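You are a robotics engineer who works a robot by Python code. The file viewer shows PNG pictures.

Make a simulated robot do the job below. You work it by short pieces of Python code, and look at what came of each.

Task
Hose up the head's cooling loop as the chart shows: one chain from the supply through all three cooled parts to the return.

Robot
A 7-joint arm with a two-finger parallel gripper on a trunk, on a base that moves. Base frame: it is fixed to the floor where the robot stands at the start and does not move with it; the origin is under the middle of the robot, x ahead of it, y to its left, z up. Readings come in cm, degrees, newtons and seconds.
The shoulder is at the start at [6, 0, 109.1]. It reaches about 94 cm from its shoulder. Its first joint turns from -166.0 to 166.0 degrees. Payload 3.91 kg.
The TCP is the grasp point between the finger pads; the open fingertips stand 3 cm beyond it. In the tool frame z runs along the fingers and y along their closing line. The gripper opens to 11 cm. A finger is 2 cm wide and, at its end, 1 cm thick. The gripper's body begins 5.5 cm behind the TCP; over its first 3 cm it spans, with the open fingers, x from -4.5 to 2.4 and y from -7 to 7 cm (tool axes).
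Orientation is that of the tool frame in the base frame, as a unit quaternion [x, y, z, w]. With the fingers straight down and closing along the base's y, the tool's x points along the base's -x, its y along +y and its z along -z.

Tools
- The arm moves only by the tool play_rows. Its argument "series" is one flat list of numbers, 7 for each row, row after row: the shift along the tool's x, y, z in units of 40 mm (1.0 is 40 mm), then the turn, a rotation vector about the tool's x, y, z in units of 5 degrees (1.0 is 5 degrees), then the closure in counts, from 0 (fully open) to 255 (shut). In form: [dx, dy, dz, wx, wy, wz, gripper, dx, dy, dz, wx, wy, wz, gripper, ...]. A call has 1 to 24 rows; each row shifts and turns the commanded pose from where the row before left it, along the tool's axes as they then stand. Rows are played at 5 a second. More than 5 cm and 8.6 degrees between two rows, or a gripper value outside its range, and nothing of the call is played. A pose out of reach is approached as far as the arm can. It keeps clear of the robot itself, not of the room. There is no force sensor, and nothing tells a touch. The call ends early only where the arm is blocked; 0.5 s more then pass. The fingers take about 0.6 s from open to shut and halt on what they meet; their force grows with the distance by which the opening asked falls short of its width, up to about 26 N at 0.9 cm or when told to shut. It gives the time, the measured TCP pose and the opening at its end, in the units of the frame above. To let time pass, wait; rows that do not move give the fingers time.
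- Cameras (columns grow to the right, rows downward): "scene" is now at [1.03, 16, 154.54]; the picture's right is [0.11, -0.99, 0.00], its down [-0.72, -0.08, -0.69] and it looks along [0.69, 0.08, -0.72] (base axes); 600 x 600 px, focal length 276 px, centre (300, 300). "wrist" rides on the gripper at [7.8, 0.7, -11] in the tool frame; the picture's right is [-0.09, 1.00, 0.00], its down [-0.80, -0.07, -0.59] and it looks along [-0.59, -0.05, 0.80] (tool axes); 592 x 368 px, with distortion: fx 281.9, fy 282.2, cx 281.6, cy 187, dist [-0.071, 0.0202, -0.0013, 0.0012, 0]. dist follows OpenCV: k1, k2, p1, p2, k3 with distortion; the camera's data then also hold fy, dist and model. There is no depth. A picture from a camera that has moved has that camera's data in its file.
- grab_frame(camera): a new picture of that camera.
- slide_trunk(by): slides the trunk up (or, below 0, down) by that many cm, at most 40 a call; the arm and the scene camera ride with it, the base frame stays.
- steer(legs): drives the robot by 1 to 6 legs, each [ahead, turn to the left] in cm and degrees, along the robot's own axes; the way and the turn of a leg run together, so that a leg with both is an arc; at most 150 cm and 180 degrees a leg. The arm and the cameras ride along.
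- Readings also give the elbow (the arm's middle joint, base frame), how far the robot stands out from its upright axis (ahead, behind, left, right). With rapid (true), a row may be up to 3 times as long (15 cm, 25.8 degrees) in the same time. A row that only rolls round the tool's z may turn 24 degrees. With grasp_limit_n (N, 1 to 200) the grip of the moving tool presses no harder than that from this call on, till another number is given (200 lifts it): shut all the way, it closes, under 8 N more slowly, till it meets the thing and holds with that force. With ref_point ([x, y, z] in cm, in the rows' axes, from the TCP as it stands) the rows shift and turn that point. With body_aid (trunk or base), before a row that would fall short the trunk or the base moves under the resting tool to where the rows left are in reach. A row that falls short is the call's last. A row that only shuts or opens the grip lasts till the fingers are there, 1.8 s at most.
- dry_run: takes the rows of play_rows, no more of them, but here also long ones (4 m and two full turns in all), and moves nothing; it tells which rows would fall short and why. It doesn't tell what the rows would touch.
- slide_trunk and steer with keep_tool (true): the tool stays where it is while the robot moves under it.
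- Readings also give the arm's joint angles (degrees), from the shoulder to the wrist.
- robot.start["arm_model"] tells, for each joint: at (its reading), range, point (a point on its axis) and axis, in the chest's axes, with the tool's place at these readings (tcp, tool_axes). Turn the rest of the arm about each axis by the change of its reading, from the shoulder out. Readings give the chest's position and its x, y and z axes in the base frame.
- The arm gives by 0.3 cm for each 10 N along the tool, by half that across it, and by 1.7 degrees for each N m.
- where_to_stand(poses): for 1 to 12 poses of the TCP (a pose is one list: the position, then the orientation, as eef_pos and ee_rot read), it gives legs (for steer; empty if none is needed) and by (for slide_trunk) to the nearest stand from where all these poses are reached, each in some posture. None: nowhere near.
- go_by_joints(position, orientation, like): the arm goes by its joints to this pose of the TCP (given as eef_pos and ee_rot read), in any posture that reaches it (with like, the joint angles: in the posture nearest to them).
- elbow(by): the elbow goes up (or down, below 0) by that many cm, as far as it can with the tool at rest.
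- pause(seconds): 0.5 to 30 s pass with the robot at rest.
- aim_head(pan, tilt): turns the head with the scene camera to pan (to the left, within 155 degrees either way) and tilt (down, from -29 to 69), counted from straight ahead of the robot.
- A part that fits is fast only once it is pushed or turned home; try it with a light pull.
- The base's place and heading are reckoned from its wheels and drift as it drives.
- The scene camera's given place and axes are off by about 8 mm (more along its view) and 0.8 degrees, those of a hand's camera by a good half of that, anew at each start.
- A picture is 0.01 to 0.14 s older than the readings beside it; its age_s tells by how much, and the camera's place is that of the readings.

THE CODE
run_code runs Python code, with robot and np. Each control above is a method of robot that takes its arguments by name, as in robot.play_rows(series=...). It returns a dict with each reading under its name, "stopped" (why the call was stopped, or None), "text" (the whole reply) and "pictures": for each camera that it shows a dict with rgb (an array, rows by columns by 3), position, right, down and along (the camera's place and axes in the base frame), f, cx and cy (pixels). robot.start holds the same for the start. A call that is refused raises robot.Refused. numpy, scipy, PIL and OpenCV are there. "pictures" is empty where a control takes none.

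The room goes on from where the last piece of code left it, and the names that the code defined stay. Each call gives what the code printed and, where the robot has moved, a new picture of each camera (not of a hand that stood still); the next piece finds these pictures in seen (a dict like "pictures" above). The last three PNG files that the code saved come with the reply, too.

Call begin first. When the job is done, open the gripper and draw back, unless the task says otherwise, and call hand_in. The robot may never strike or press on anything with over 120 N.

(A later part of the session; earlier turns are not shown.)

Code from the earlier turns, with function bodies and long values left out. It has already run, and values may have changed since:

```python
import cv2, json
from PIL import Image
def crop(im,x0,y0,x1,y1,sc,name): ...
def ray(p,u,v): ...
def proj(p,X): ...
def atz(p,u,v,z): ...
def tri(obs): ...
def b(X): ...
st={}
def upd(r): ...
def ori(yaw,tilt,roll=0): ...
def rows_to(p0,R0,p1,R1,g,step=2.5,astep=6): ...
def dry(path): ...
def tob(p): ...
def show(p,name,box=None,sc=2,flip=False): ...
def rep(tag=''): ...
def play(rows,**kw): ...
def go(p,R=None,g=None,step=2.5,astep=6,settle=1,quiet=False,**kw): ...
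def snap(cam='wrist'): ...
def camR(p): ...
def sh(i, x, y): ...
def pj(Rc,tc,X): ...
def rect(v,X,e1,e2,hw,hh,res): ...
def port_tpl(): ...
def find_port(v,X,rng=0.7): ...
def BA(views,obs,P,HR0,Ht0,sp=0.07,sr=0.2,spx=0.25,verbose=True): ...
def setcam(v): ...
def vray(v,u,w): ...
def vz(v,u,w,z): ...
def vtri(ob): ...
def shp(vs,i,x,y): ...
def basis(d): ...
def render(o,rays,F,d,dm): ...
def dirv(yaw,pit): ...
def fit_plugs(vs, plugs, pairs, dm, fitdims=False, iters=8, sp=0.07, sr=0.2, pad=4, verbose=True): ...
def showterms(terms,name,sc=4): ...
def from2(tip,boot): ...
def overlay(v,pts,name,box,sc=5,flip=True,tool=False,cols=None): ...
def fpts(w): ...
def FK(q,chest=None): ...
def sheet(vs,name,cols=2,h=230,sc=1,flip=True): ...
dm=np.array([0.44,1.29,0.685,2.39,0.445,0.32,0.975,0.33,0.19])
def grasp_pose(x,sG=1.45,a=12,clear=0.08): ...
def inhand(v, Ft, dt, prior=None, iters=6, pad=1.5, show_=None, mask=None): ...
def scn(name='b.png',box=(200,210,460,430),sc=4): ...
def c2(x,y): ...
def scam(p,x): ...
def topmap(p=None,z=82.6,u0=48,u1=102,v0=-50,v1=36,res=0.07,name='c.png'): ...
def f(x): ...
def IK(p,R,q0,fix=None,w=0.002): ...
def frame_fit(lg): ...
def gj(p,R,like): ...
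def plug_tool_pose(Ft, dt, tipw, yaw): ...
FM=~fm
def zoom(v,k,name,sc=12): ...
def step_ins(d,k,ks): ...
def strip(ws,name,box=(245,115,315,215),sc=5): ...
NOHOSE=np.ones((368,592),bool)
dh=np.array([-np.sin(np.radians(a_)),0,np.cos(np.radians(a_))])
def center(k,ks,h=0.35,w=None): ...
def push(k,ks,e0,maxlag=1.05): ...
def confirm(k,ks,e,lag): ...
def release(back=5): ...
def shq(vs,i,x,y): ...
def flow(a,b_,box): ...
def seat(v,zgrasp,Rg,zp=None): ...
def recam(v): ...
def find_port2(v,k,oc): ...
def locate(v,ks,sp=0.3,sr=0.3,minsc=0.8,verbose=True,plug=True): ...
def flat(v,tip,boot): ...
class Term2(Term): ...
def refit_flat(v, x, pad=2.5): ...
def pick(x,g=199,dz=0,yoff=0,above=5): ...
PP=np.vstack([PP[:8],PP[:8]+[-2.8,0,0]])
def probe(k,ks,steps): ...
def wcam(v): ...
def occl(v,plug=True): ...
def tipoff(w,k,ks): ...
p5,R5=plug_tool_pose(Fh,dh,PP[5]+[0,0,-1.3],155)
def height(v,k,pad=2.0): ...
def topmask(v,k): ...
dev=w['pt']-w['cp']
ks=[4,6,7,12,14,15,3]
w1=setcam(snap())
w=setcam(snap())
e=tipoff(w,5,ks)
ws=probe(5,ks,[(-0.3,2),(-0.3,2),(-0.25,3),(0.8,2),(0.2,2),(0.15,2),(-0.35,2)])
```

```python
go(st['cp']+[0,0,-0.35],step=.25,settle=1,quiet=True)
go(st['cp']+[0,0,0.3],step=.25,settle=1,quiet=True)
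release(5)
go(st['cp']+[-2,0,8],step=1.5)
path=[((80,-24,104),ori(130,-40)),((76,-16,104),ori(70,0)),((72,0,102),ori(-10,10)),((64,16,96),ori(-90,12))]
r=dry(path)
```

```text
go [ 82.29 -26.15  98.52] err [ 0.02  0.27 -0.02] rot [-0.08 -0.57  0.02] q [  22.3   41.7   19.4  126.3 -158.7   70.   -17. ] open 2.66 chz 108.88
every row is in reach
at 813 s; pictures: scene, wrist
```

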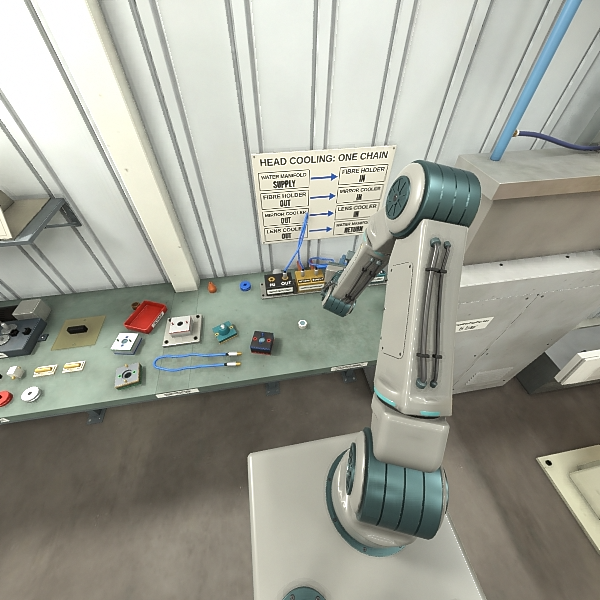

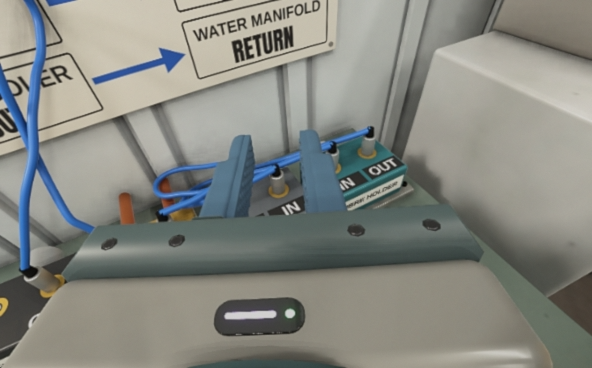

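```python
for p,R in path: go(p,R,step=2.5,astep=7)
w=setcam(snap());show(w,'w.png',None,2)
p=scn('b.png',(120,240,380,420),4)
```

```text
go [ 80. -24. 104.] err [ 0.27  0.25 -0.06] rot [-0.34 -0.61  0.1 ] q [ 19.4  26.8  24.  110.5 -74.7  42.2 -71.4] open 2.66 chz 108.88
go [ 76. -16. 104.] err [ 0.05  0.26 -0.17] rot [-0.03 -0.51  0.4 ] q [ 28.1  30.1  34.6  98.7 -20.   56.9 -55.8] open 2.66 chz 108.94
go [ 72.   0. 102.] err [ 0.04  0.38 -0.17] rot [-0.21 -0.46  0.07] q [ -6.8  22.4  14.  110.3 -16.7  40.1  42.2] open 2.66 chz 108.94
go [64. 16. 96.] err [ 0.06  0.01 -0.4 ] rot [-0.22 -0.27  0.14] q [-43.   34.9  -3.1 100.7  -9.6  52.8 137.3] open 2.66 chz 108.94
at 824 s; pictures: scene, wrist, w.png, b.png
```

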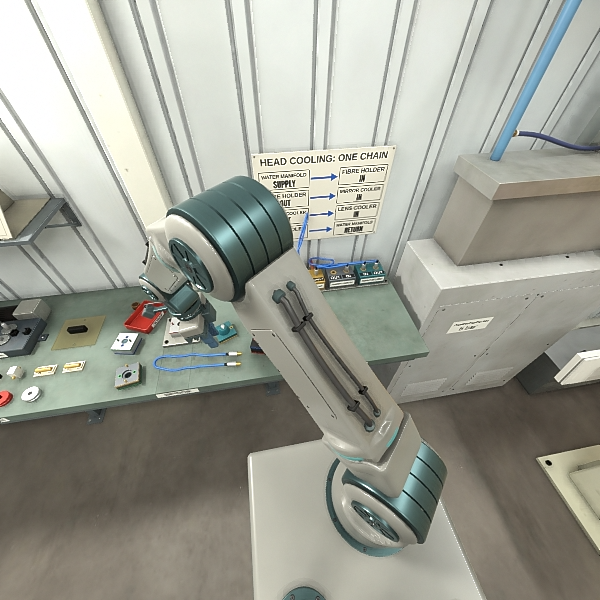

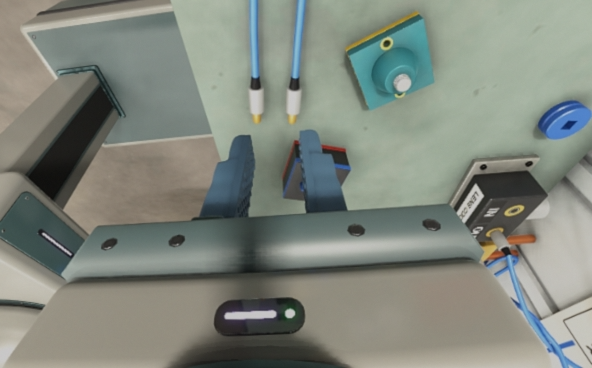

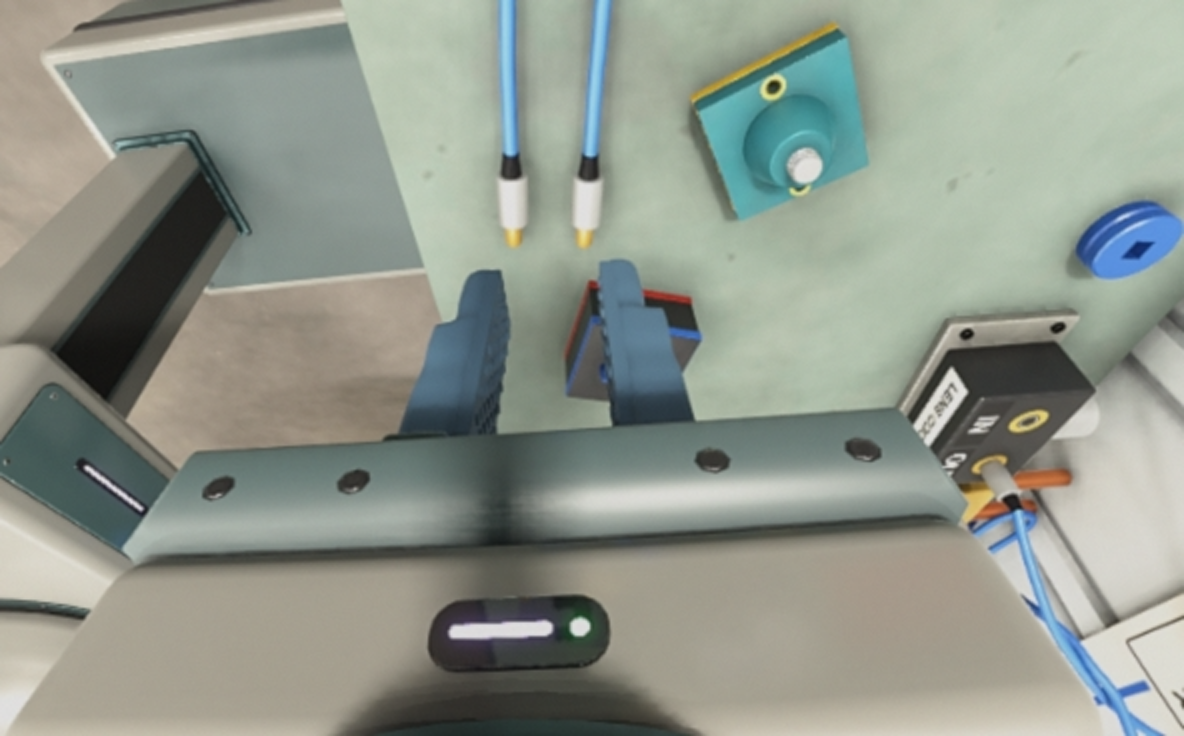

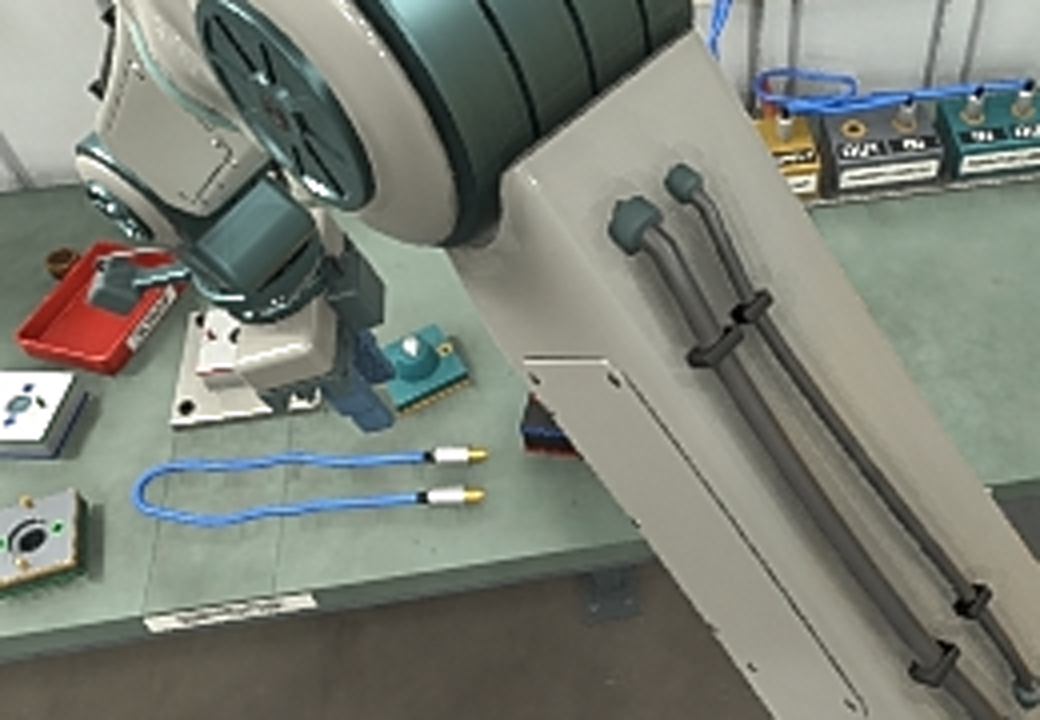

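```python
x=flat(w,(257,122.8),(255.6,77.5));print(x)
x,T=refit_flat(w,x)
xo,_=refit_flat(w,flat(w,(292,123),(295,78.5)))
x3,Ts=pick(x)
w=snap();show(w,'w.png',(180,60,380,220),5)
```

```text
[np.float64(61.751500264386095), np.float64(10.922314681352809), np.float64(82.67), np.float64(-96.88260062581598), np.float64(0.0)]
flat fit [ 61.742  11.248  82.67  -96.732   0.   ] rms 4.6
flat fit [ 65.17   10.871  82.67  -96.664   0.   ] rms 4.0
flat fit [ 61.724  11.098  82.67  -96.628   0.   ] rms 5.5
go [61.95 13.05 85.09] err [-0.    0.07 -0.01] rot [-0.13 -0.32  0.16] q [-42.5  43.5  -4.2 107.7  -9.1  38.  144. ] open 2.41 chz 108.86
flat fit [ 61.818  11.403  82.67  -96.712   0.   ] rms 5.4
in tool [-1.111  0.058  2.713]
at 828 s; pictures: scene, wrist, w.png
```

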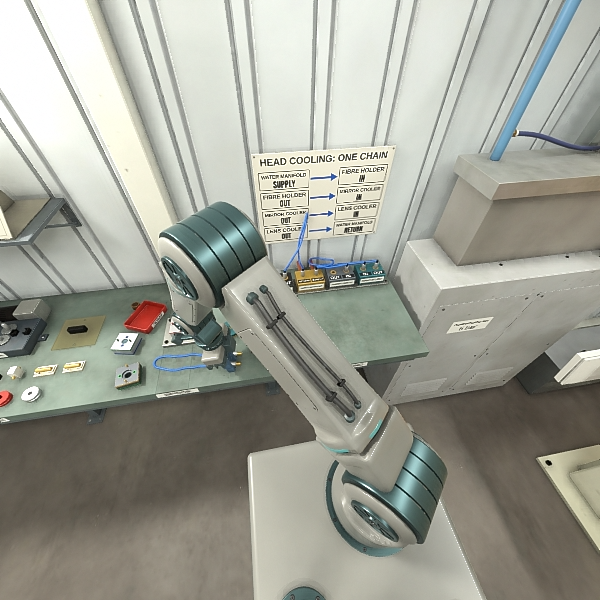

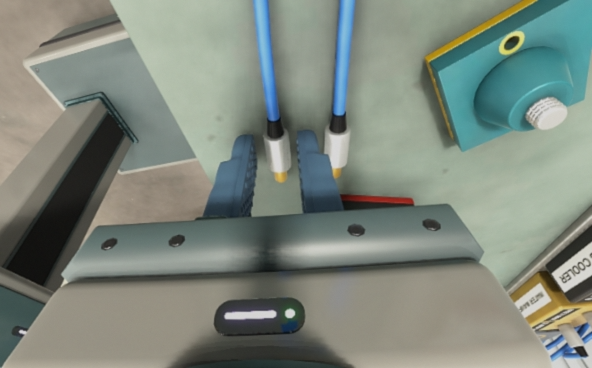

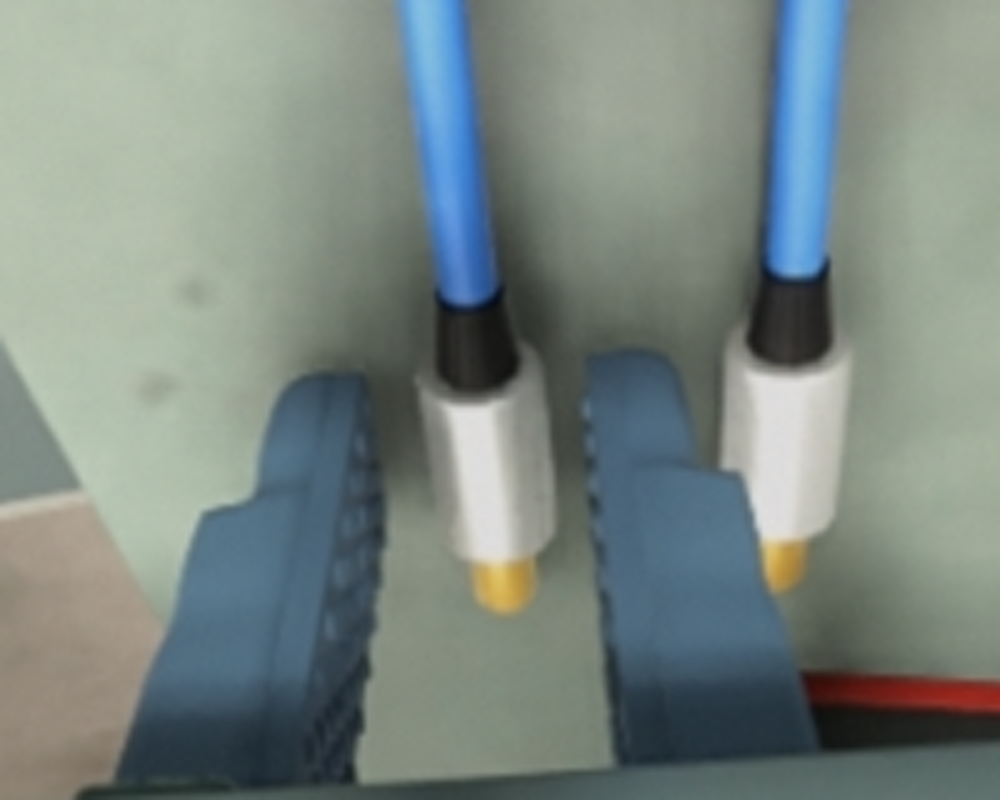

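```python
go(st['cp']-dirv(x3[3],0)*0.28,step=.3,settle=2)
v0=setcam(snap());x4,_=refit_flat(v0,x3);print('in tool',st['cR'].T@(x4[:3]-st['cp']))
go(st['cp'],g=255,settle=4)
zg=st['cp'][2];Rg=st['cR'].copy();print('meas z',st['p'][2])
v=setcam(snap());tipt,T=seat(v,zg,Rg);Fh=tipt-dh*dm[1]
go(st['cp']+[0,0,4],step=.8)
v=setcam(snap());t2,T=seat(v,zg,Rg)
show(v,'w.png',(180,60,380,220),5)
```

```text
go [61.98 13.33 85.09] err [-0.03 -0.19 -0.01] rot [-0.47  0.02  0.22] q [-42.7  43.7  -4.3 107.3  -9.1  38.6 144.1] open 2.39 chz 108.85
flat fit [ 61.851  11.691  82.67  -96.79    0.   ] rms 5.5
in tool [-1.101  0.058  2.711]
go [61.98 13.33 85.09] err [-0.12 -0.11 -0.04] rot [-0.25 -0.12  0.23] q [-42.9  43.6  -4.3 107.5  -9.1  38.2 144.3] open 1.24 chz 108.85
meas z 85.05
inhand F [-1.317 -0.067  2.857] tip [-2.587 -0.089  3.085] a 79.81 side -0.98 sd [0.033 0.011 0.049 0.005 0.005] rms 6.6
tip by geometry [-2.538 -0.084  3.016]
go [61.98 13.33 89.09] err [-0.1   0.16 -0.16] rot [ 0.04 -0.6   0.35] q [-43.4  38.9  -4.6 108.1  -8.6  41.9 143.6] open 1.24 chz 108.84
inhand F [-1.315 -0.057  2.858] tip [-2.58  -0.077  3.109] a 78.77 side -0.87 sd [0.029 0.01  0.042 0.004 0.006] rms 7.7
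tip by geometry [-2.511 -0.07   3.01 ]
at 832 s; pictures: scene, wrist, w.png
```

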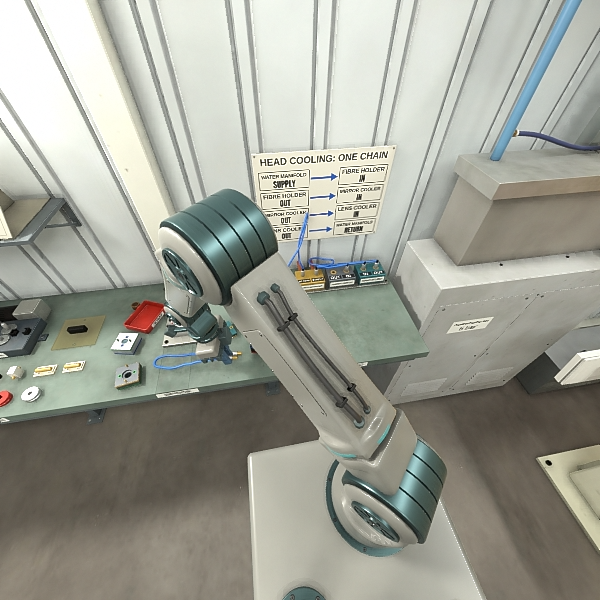

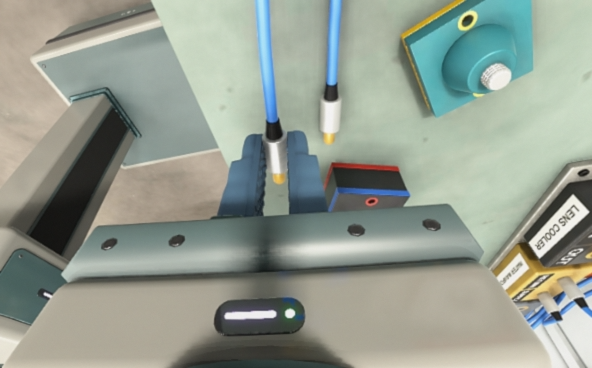

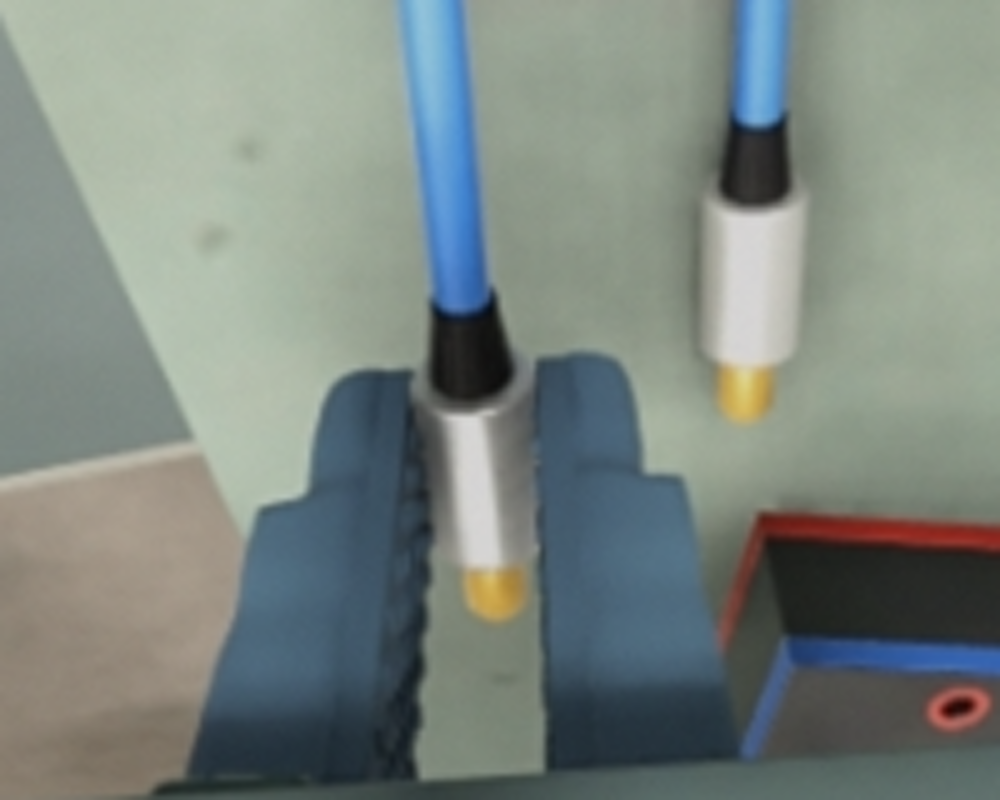

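```python
tipt=np.array([-2.51,-0.05,3.0]);Fh=tipt-dh*dm[1]
Rl=st['cR'].copy()
r=dry([((63,16,100),Rl),((64,18,115),Rl),((64,18,135),Rl)])
vs=[];ss=[]
for p in [(63,15,97),(63.5,16,105),(64,17,112)]:
    go(p,step=1.5);vs.append(snap());ss.append(snap('scene'))
sheet(vs,'sh.png',h=260,flip=False)
Image.fromarray(np.hstack([cv2.resize(s['rgb'][260:400,130:290],None,fx=3,fy=3,interpolation=cv2.INTER_CUBIC) for s in ss])).save('b.png')
```

```text
would fall short: row 3 (row 3: joint 6 at its end (1 is at the shoulder); short by 0.7 cm and 1.0 degrees; the last pose is in reach with the trunk moved by 5.0 cm; with body_aid the robot looks for a place from which the rows are in reach)
go [63. 15. 97.] err [ 0.05  0.19 -0.33] rot [ 0.04 -0.6   0.35] q [-42.9  32.5  -3.2 102.6  -8.5  53.7 142.8] open 1.24 chz 108.9
go [ 63.5  16.  105. ] err [-0.08  0.34 -0.34] rot [-0.11 -0.56  0.35] q [-43.4  27.4  -3.3  96.1  -7.7  65.4 141.4] open 1.24 chz 108.9
go [ 64.  17. 112.] err [-0.07  0.27 -0.23] rot [-0.11 -0.56  0.35] q [-43.9  24.8  -3.4  87.9  -7.3  76.2 140.3] open 1.24 chz 108.9
at 837 s; pictures: scene, wrist, sh.png, b.png
```

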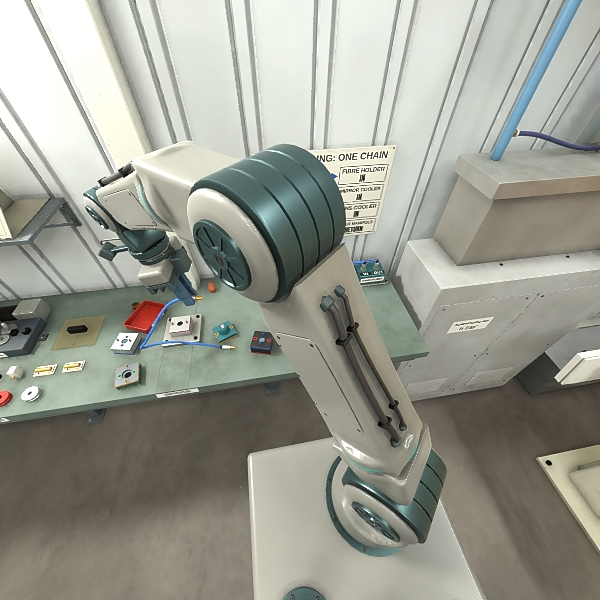

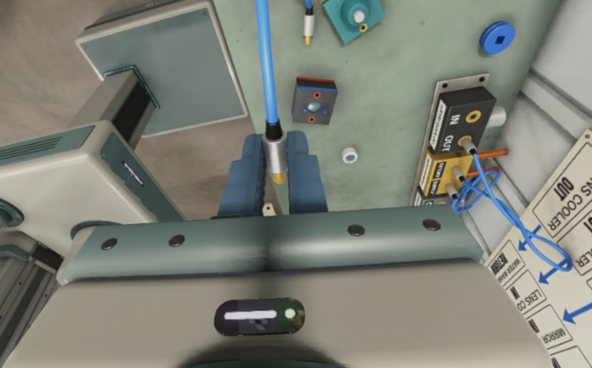

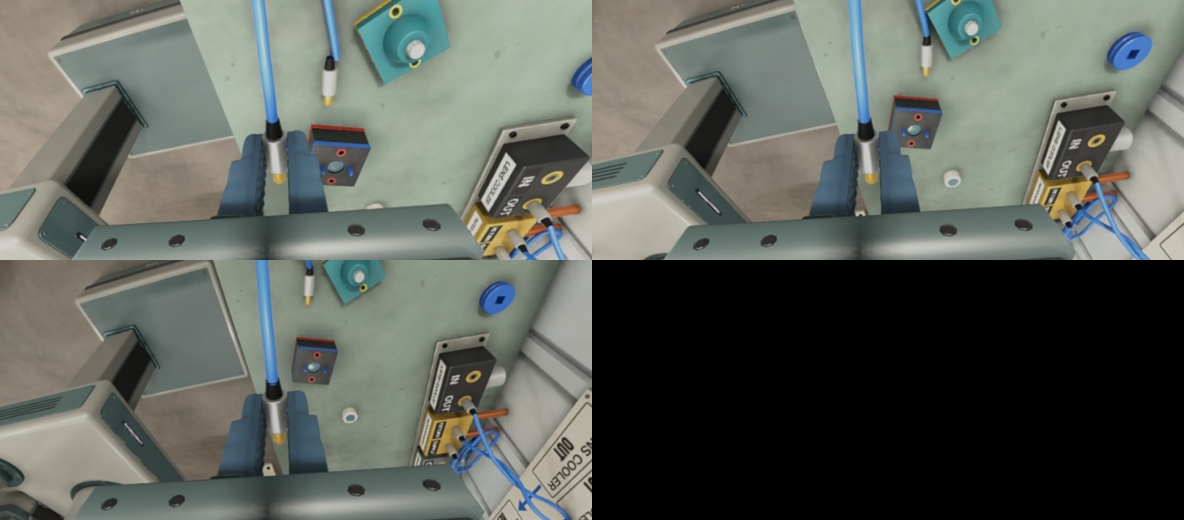

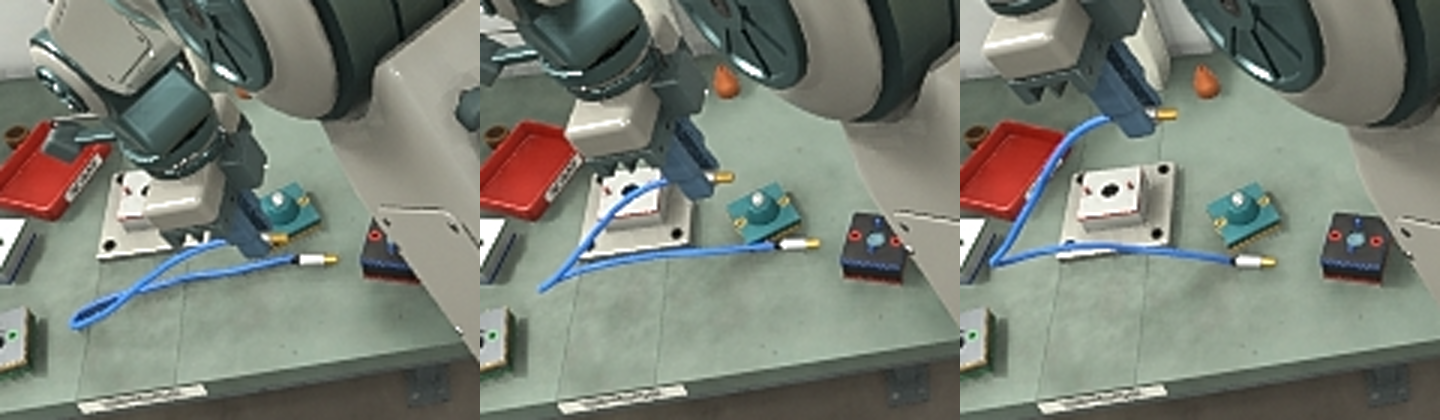

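```python
vs=[];ss=[]
for p in [(63,17,118),(62.5,17,123),(62.5,16,128)]:
    go(p,step=1.0);vs.append(snap());ss.append(snap('scene'))
sheet(vs,'sh.png',h=260,flip=False)
Image.fromarray(np.hstack([cv2.resize(s['rgb'][220:400,130:290],None,fx=3,fy=3,interpolation=cv2.INTER_CUBIC) for s in ss])).save('b.png')
```

```text
go [ 63.  17. 118.] err [-0.19  0.19 -0.37] rot [-0.11 -0.56  0.35] q [-44.6  21.6  -3.3  82.8  -7.2  84.4 139.9] open 1.24 chz 108.9
go [ 62.5  17.  123. ] err [-0.05  0.11 -0.31] rot [ 0.04 -0.6   0.35] q [-44.8  20.2  -3.3  76.8  -7.2  91.7 139.2] open 1.24 chz 108.9
go [ 62.5  16.  128. ] err [-0.02  0.02 -0.34] rot [-0.11 -0.56  0.35] q [-44.1  19.5  -3.7  69.9  -7.4  99.2 137.2] open 1.24 chz 108.9
at 843 s; pictures: scene, wrist, sh.png, b.png
```

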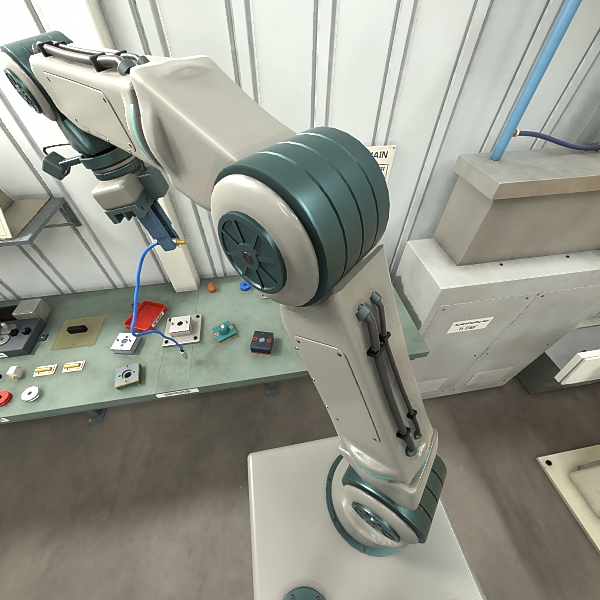

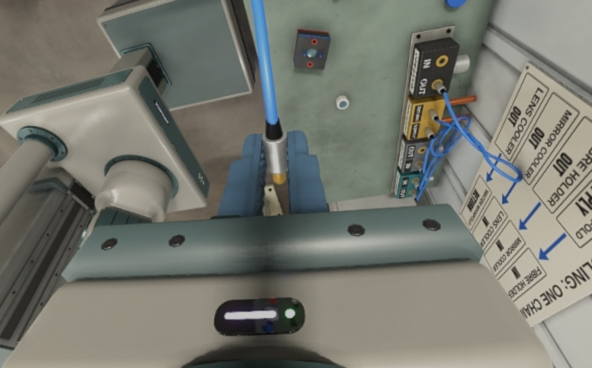

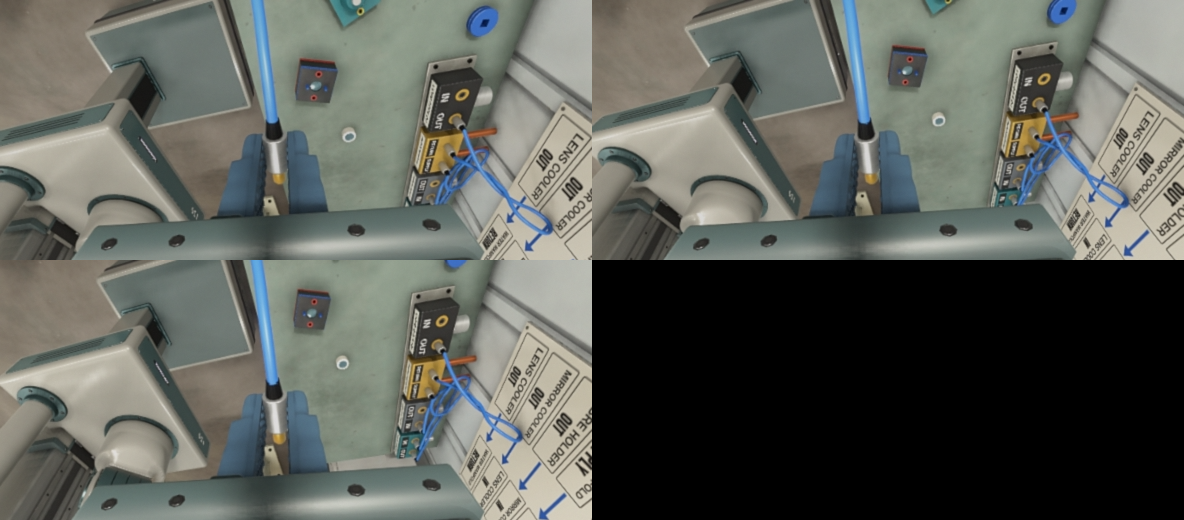

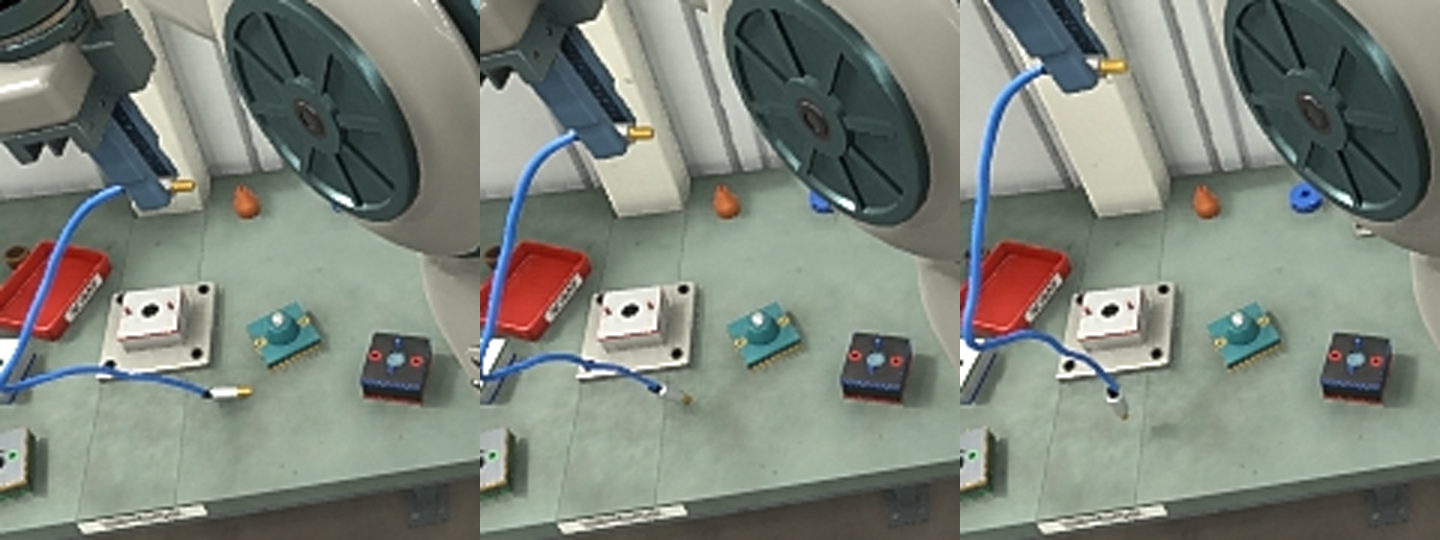

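```python
path=[((62.5,14,131),ori(-97,12)),((63,-5,131),ori(-97,12)),((64,-22,130),ori(-105,12)),((65,-31,128),ori(-115,12))]
r=dry(path)
p4,R4=plug_tool_pose(Fh,dh,PP[4]+[0,0,1.5],-160)
path2=[((66,-31,116),ori(-115,12)),((76,-31,108),ori(-130,-15)),((83,-28,101),ori(-150,-50)),(p4+[-1,0,3],R4),(p4+[0,0,-3],R4)]
r=dry(path+path2)
```

```text
every row is in reach
every row is in reach
at 846 s; pictures: scene, wrist
```

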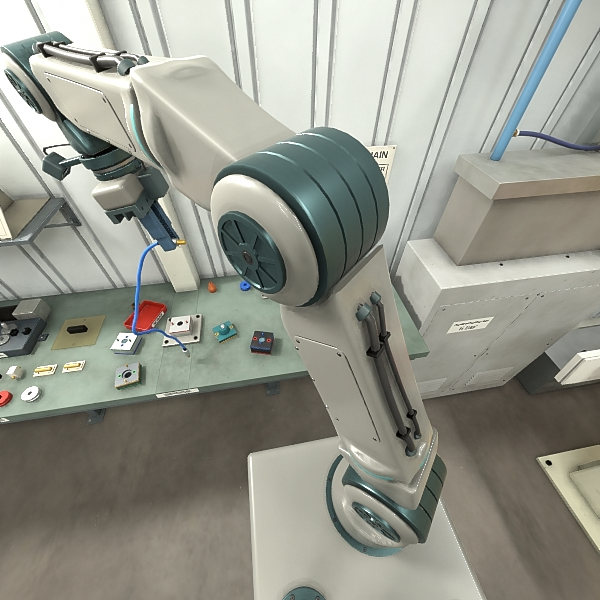

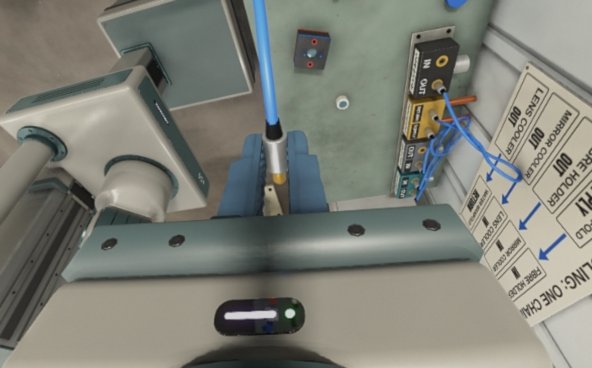

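```python
ss=[]
for p,R in path:
    go(p,R,step=1.3,astep=3);ss.append(snap('scene'))
Image.fromarray(np.vstack([np.hstack([cv2.resize(s['rgb'][190:410,150:450],None,fx=2,fy=2,interpolation=cv2.INTER_CUBIC) for s in ss[i:i+2]]) for i in (0,2)])).save('b.png')
```

```text
go [ 62.5  14.  131. ] err [-0.29  0.05 -0.52] rot [-0.13 -0.63  0.08] q [-43.   17.8  -4.3  67.4  -7.6 103.2 135.3] open 1.24 chz 108.9
go [ 63.  -5. 131.] err [-0.12  0.   -0.31] rot [-0.13 -0.63  0.08] q [-29.8   2.7 -11.9  86.8 -10.6  95.2 115.1] open 1.24 chz 108.9
go [ 64. -22. 130.] err [-0.    0.15 -0.18] rot [-0.3   0.01  0.15] q [-16.1   2.4 -22.9  88.8 -11.2  90.7  98.8] open 1.24 chz 108.9
go [ 65. -31. 128.] err [-0.02  0.28 -0.24] rot [-0.36 -0.17  0.31] q [ -7.6   8.1 -29.   86.1  -8.4  87.4  94.7] open 1.24 chz 108.9
at 858 s; pictures: scene, wrist, b.png
```

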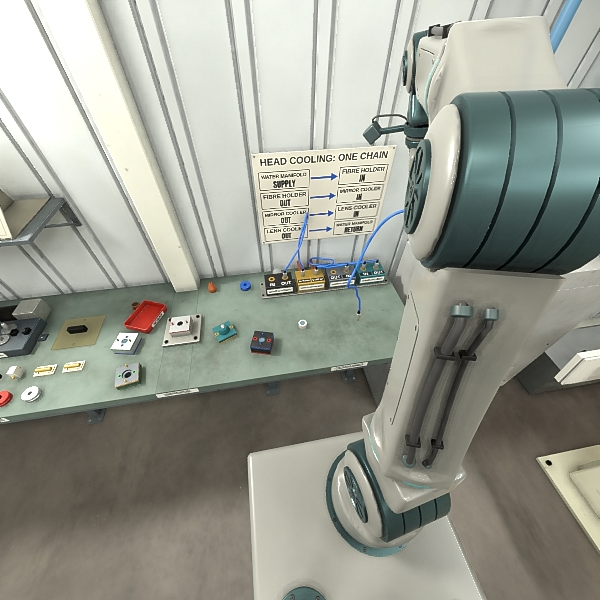

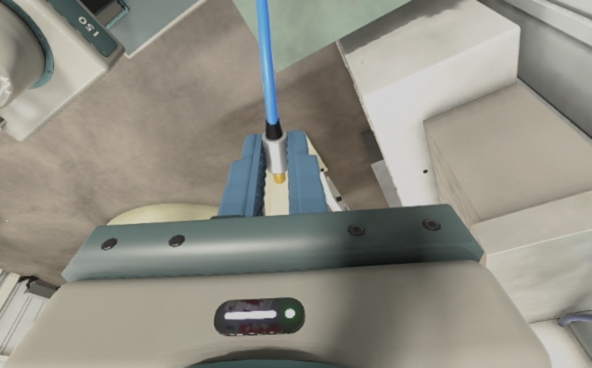

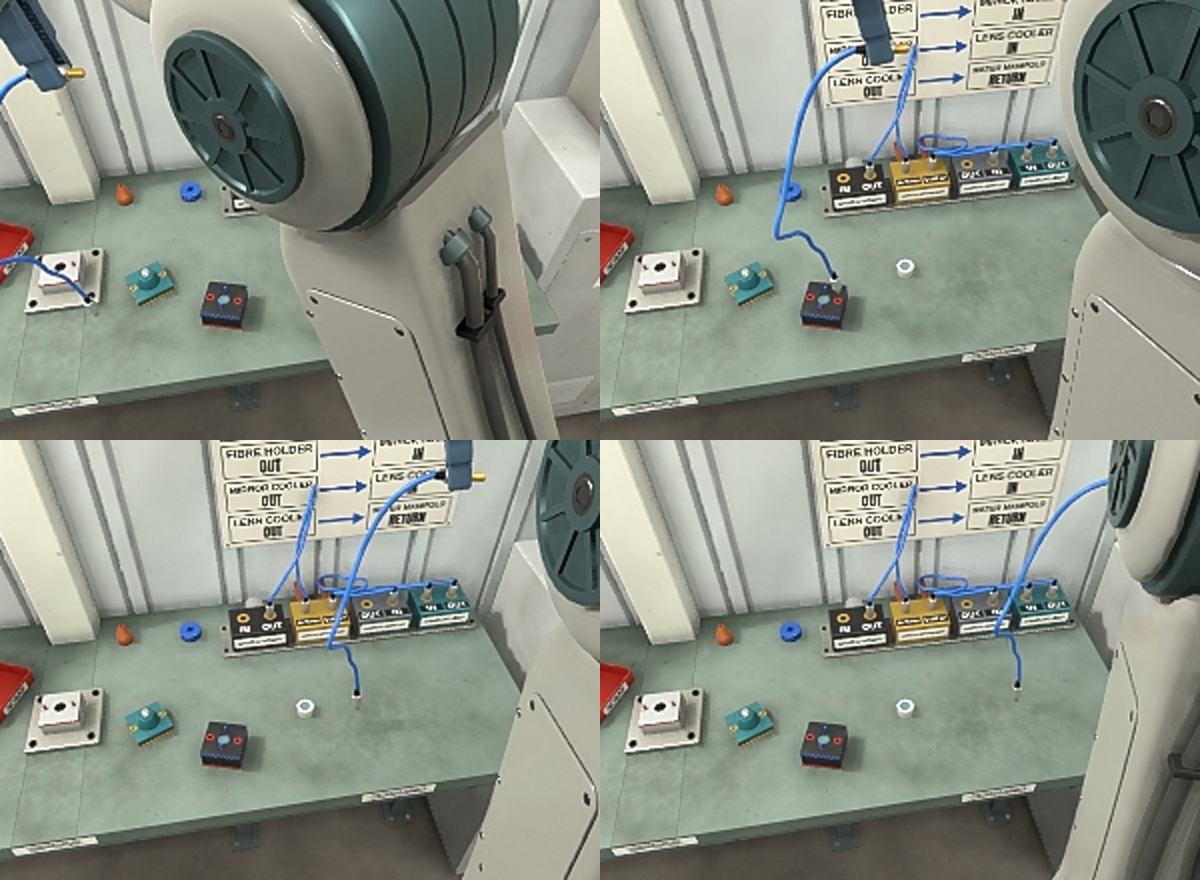

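```python
def montage(ss,name,box=(250,200,440,390),sc=2.6,cols=3):
    ims=[cv2.resize(s['rgb'][box[1]:box[3],box[0]:box[2]],None,fx=sc,fy=sc,interpolation=cv2.INTER_CUBIC) for s in ss]
    while len(ims)%cols: ims.append(np.zeros_like(ims[0]))
    Image.fromarray(np.vstack([np.hstack(ims[i:i+cols]) for i in range(0,len(ims),cols)])).save(name)
robot.pause(seconds=3)
ss=[];vs=[]
for p,R in [((66,-31,121),ori(-115,12)),((68,-31,115),ori(-115,12)),((72,-31,110),ori(-120,0))]:
    go(p,R,step=1.0,astep=3);ss.append(snap('scene'));vs.append(snap())
montage(ss,'b.png');sheet(vs,'sh.png',h=260,flip=False)
```

```text
go [ 66. -31. 121.] err [ 0.14 -0.05 -0.19] rot [-0.35 -0.15  0.47] q [ -7.3  10.6 -28.7  94.8  -7.5  76.7  96.2] open 1.24 chz 108.9
go [ 68. -31. 115.] err [-0.03 -0.02 -0.18] rot [-0.47 -0.21  0.32] q [ -6.5  15.5 -28.1  98.8  -5.5  68.2  96.7] open 1.24 chz 108.9
go [ 72. -31. 110.] err [ 0.07  0.04 -0.1 ] rot [-0.29 -0.58  0.43] q [  0.8  22.2 -25.3  96.8  10.4  62.7  91.3] open 1.24 chz 108.9
at 870 s; pictures: scene, wrist, b.png, sh.png
```

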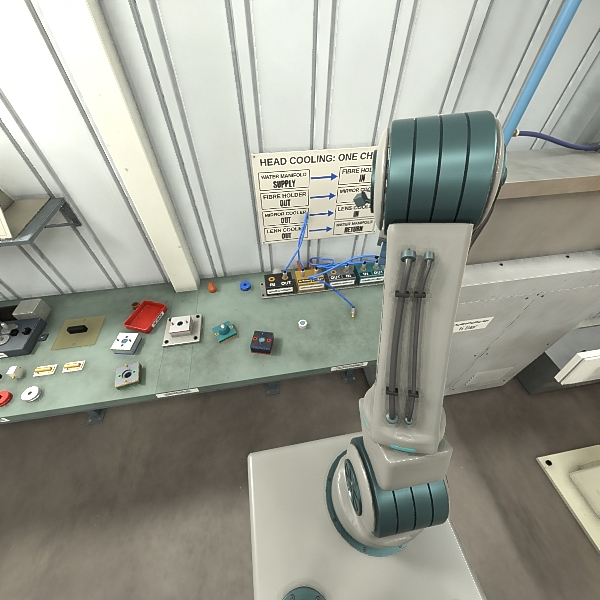

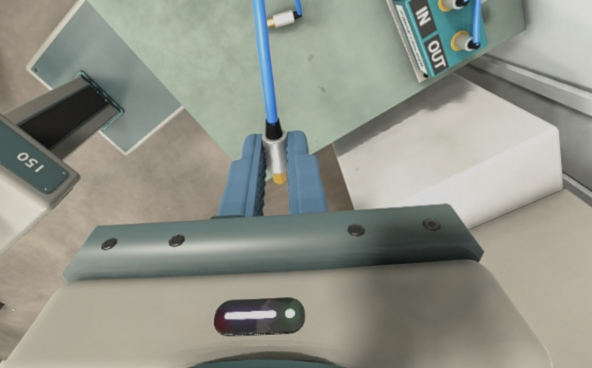

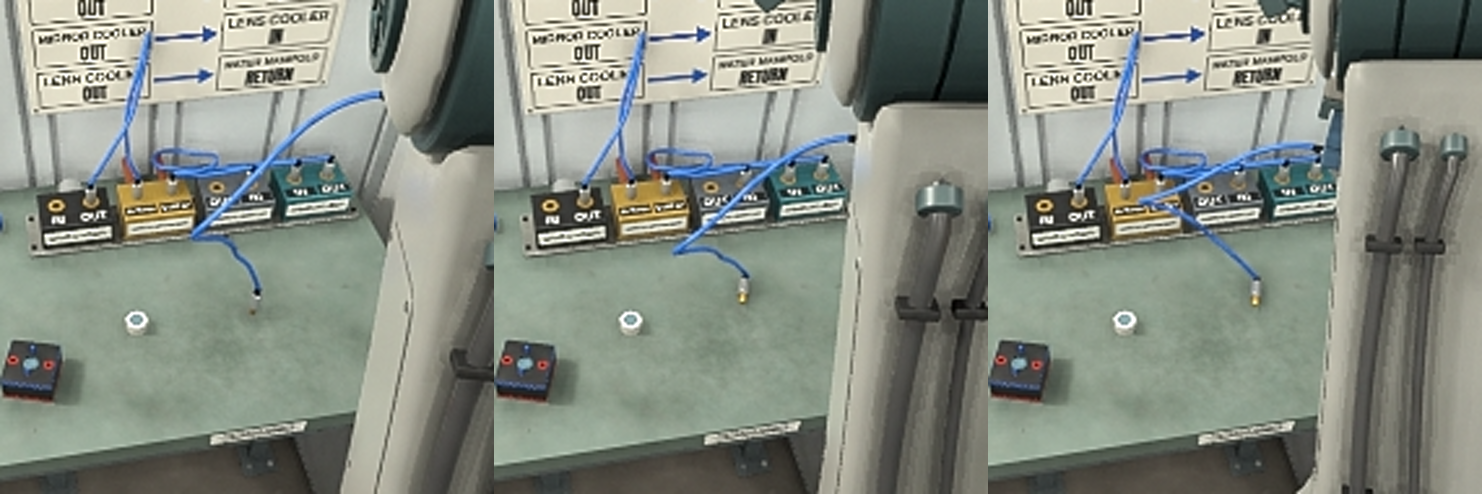

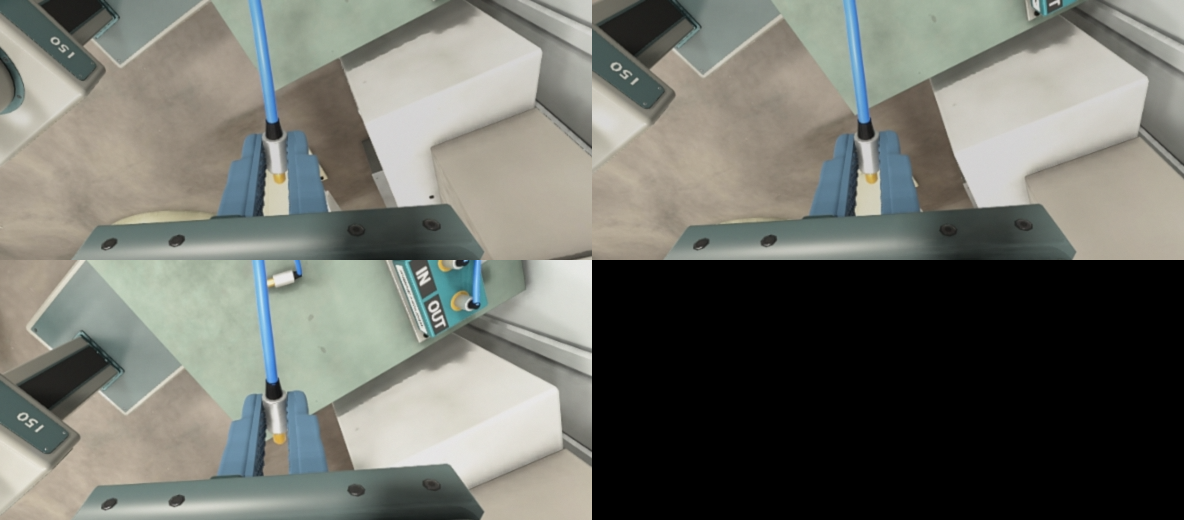

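```python
path=[((74,-30,101),ori(-120,-15)),((77,-29,97),ori(-125,-40)),((81,-28,95),ori(-135,-65))]
r=dry(path+[(p4+[-2,-1,2],R4),(p4+[0,0,-3],R4)])
ss=[];vs=[]
for p,R in path:
    go(p,R,step=1.0,astep=3);ss.append(snap('scene'));vs.append(snap())
montage(ss,'b.png');sheet(vs,'sh.png',h=260,flip=False)
```

```text
every row is in reach
go [ 74. -30. 101.] err [0.15 0.02 0.08] rot [-0.32 -0.61  0.19] q [ 11.6  29.5 -16.9 101.5  30.   52.2  75.1] open 1.24 chz 108.9
go [ 77. -29.  97.] err [ 0.1   0.01 -0.06] rot [ 0.06 -0.62  0.29] q [ 28.   37.1  -3.6 102.8  57.5  53.   53.1] open 1.24 chz 108.9
go [ 81. -28.  95.] err [0.22 0.08 0.06] rot [-0.11 -0.45  0.17] q [ 39.2  47.1   8.3 103.4  84.1  57.3  33.2] open 1.24 chz 108.9
at 878 s; pictures: scene, wrist, b.png, sh.png
```

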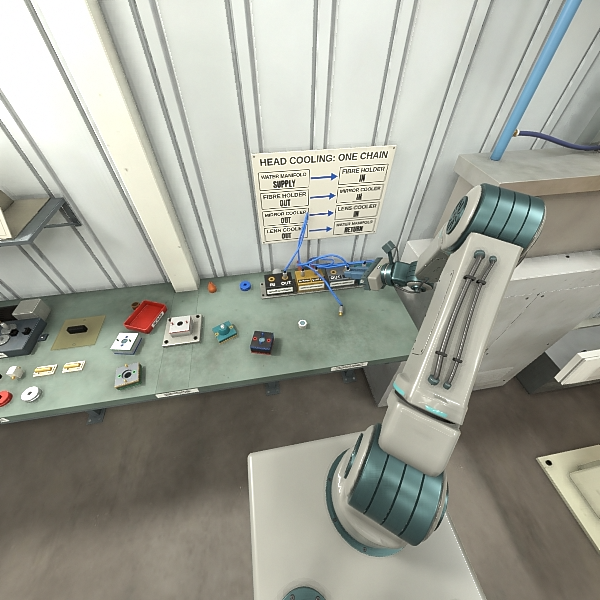

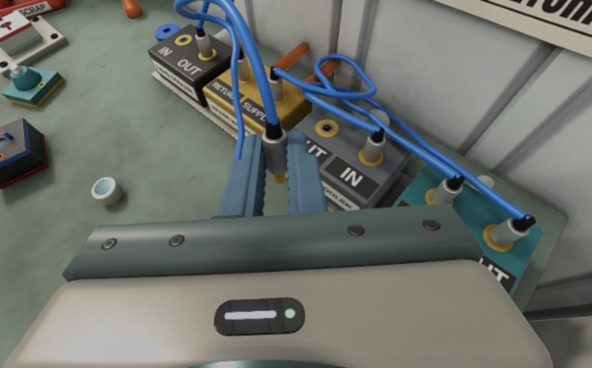

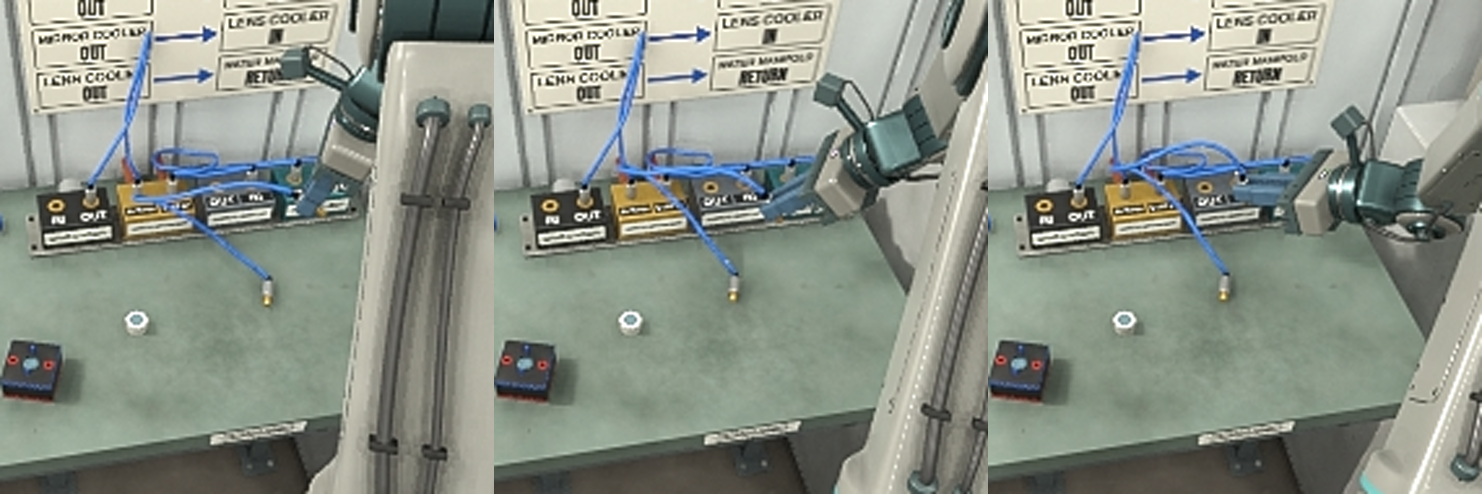

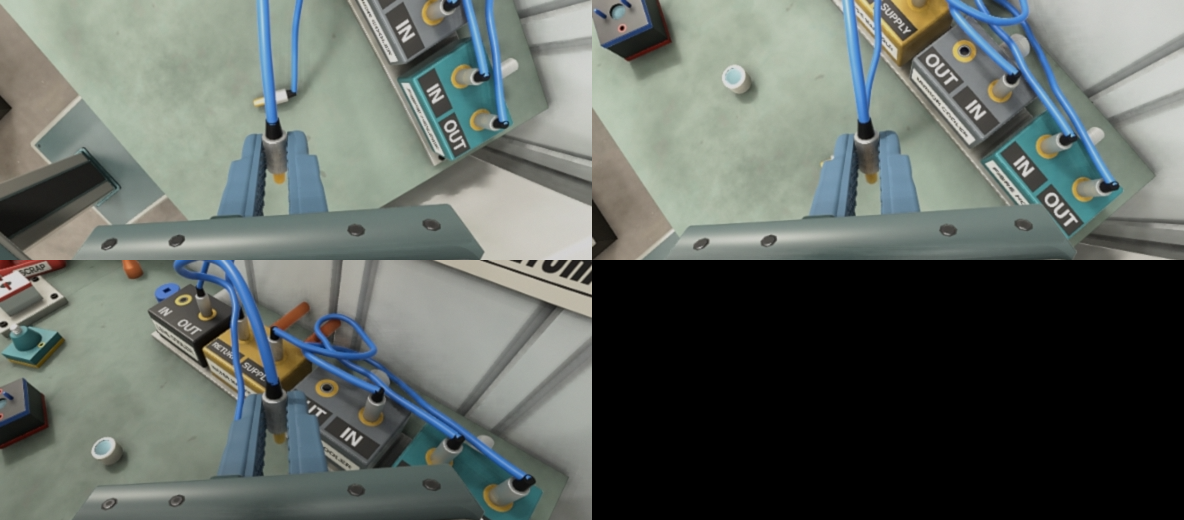

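```python
p4,R4=plug_tool_pose(Fh,dh,PP[4]+[0,0,1.5],-157)
ss=[];vs=[]
for p,R in [((84.5,-26.5,93.2),ori(-150,-76)),(p4,R4)]:
    go(p,R,step=0.8,astep=3,settle=2);ss.append(snap('scene'));vs.append(snap())
montage(ss,'b.png',cols=2)
w=setcam(vs[-1]);ks=[0,1,2,3,5,6,7,8,9,10,11,13,14,15]
locate(w,ks+[4]);locate(w,ks+[4]);print(w['pt']+w['Rt']@tipt-PP[4])
F_,d_,T=inhand(w,Fh,dh,pad=2.0,mask=FM&NOHOSE,prior=[1,1,.1,.3,.02])
overlay(w,[PP[k] for k in range(16)]+[w['pt']+w['Rt']@tipt],'o.png',(60,40,560,230),3,flip=False)
```

```text
go [ 84.5 -26.5  93.2] err [0.06 0.14 0.07] rot [-0.2  -0.05  0.12] q [ 40.3  52.7  15.1 107.8 111.5  56.4  14.3] open 1.24 chz 108.9
go [ 88.79 -25.19  91.52] err [0.22 0.06 0.04] rot [-0.21 -0.27  0.09] q [ 36.4  57.2  17.  103.8 125.   54.7   7.4] open 1.24 chz 108.9
loc [(0, 0.97, 0.62), (1, 0.91, 0.46), (8, 0.9, 1.0), (9, 0.94, 1.0), (10, 0.93, 1.0), (11, 0.92, 0.58), (4, 0.92, 0.58)] dev [ 0.129  0.174 -0.026 -0.227 -0.14  -0.081] res px 0.23
loc [(0, 0.97, 0.62), (1, 0.9, 0.48), (8, 0.9, 1.0), (9, 0.94, 1.0), (10, 0.93, 1.0), (11, 0.92, 0.58), (4, 0.92, 0.58)] dev [ 0.13   0.174 -0.026 -0.227 -0.133 -0.081] res px 0.25
[0.138 0.158 1.475]
inhand F [-1.2   -0.009  2.7  ] tip [-2.461 -0.006  2.975] a 77.68 side 0.14 sd [0.035 0.021 0.05  0.008 0.008] rms 6.9
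at 881 s; pictures: scene, wrist, b.png, o.png
```

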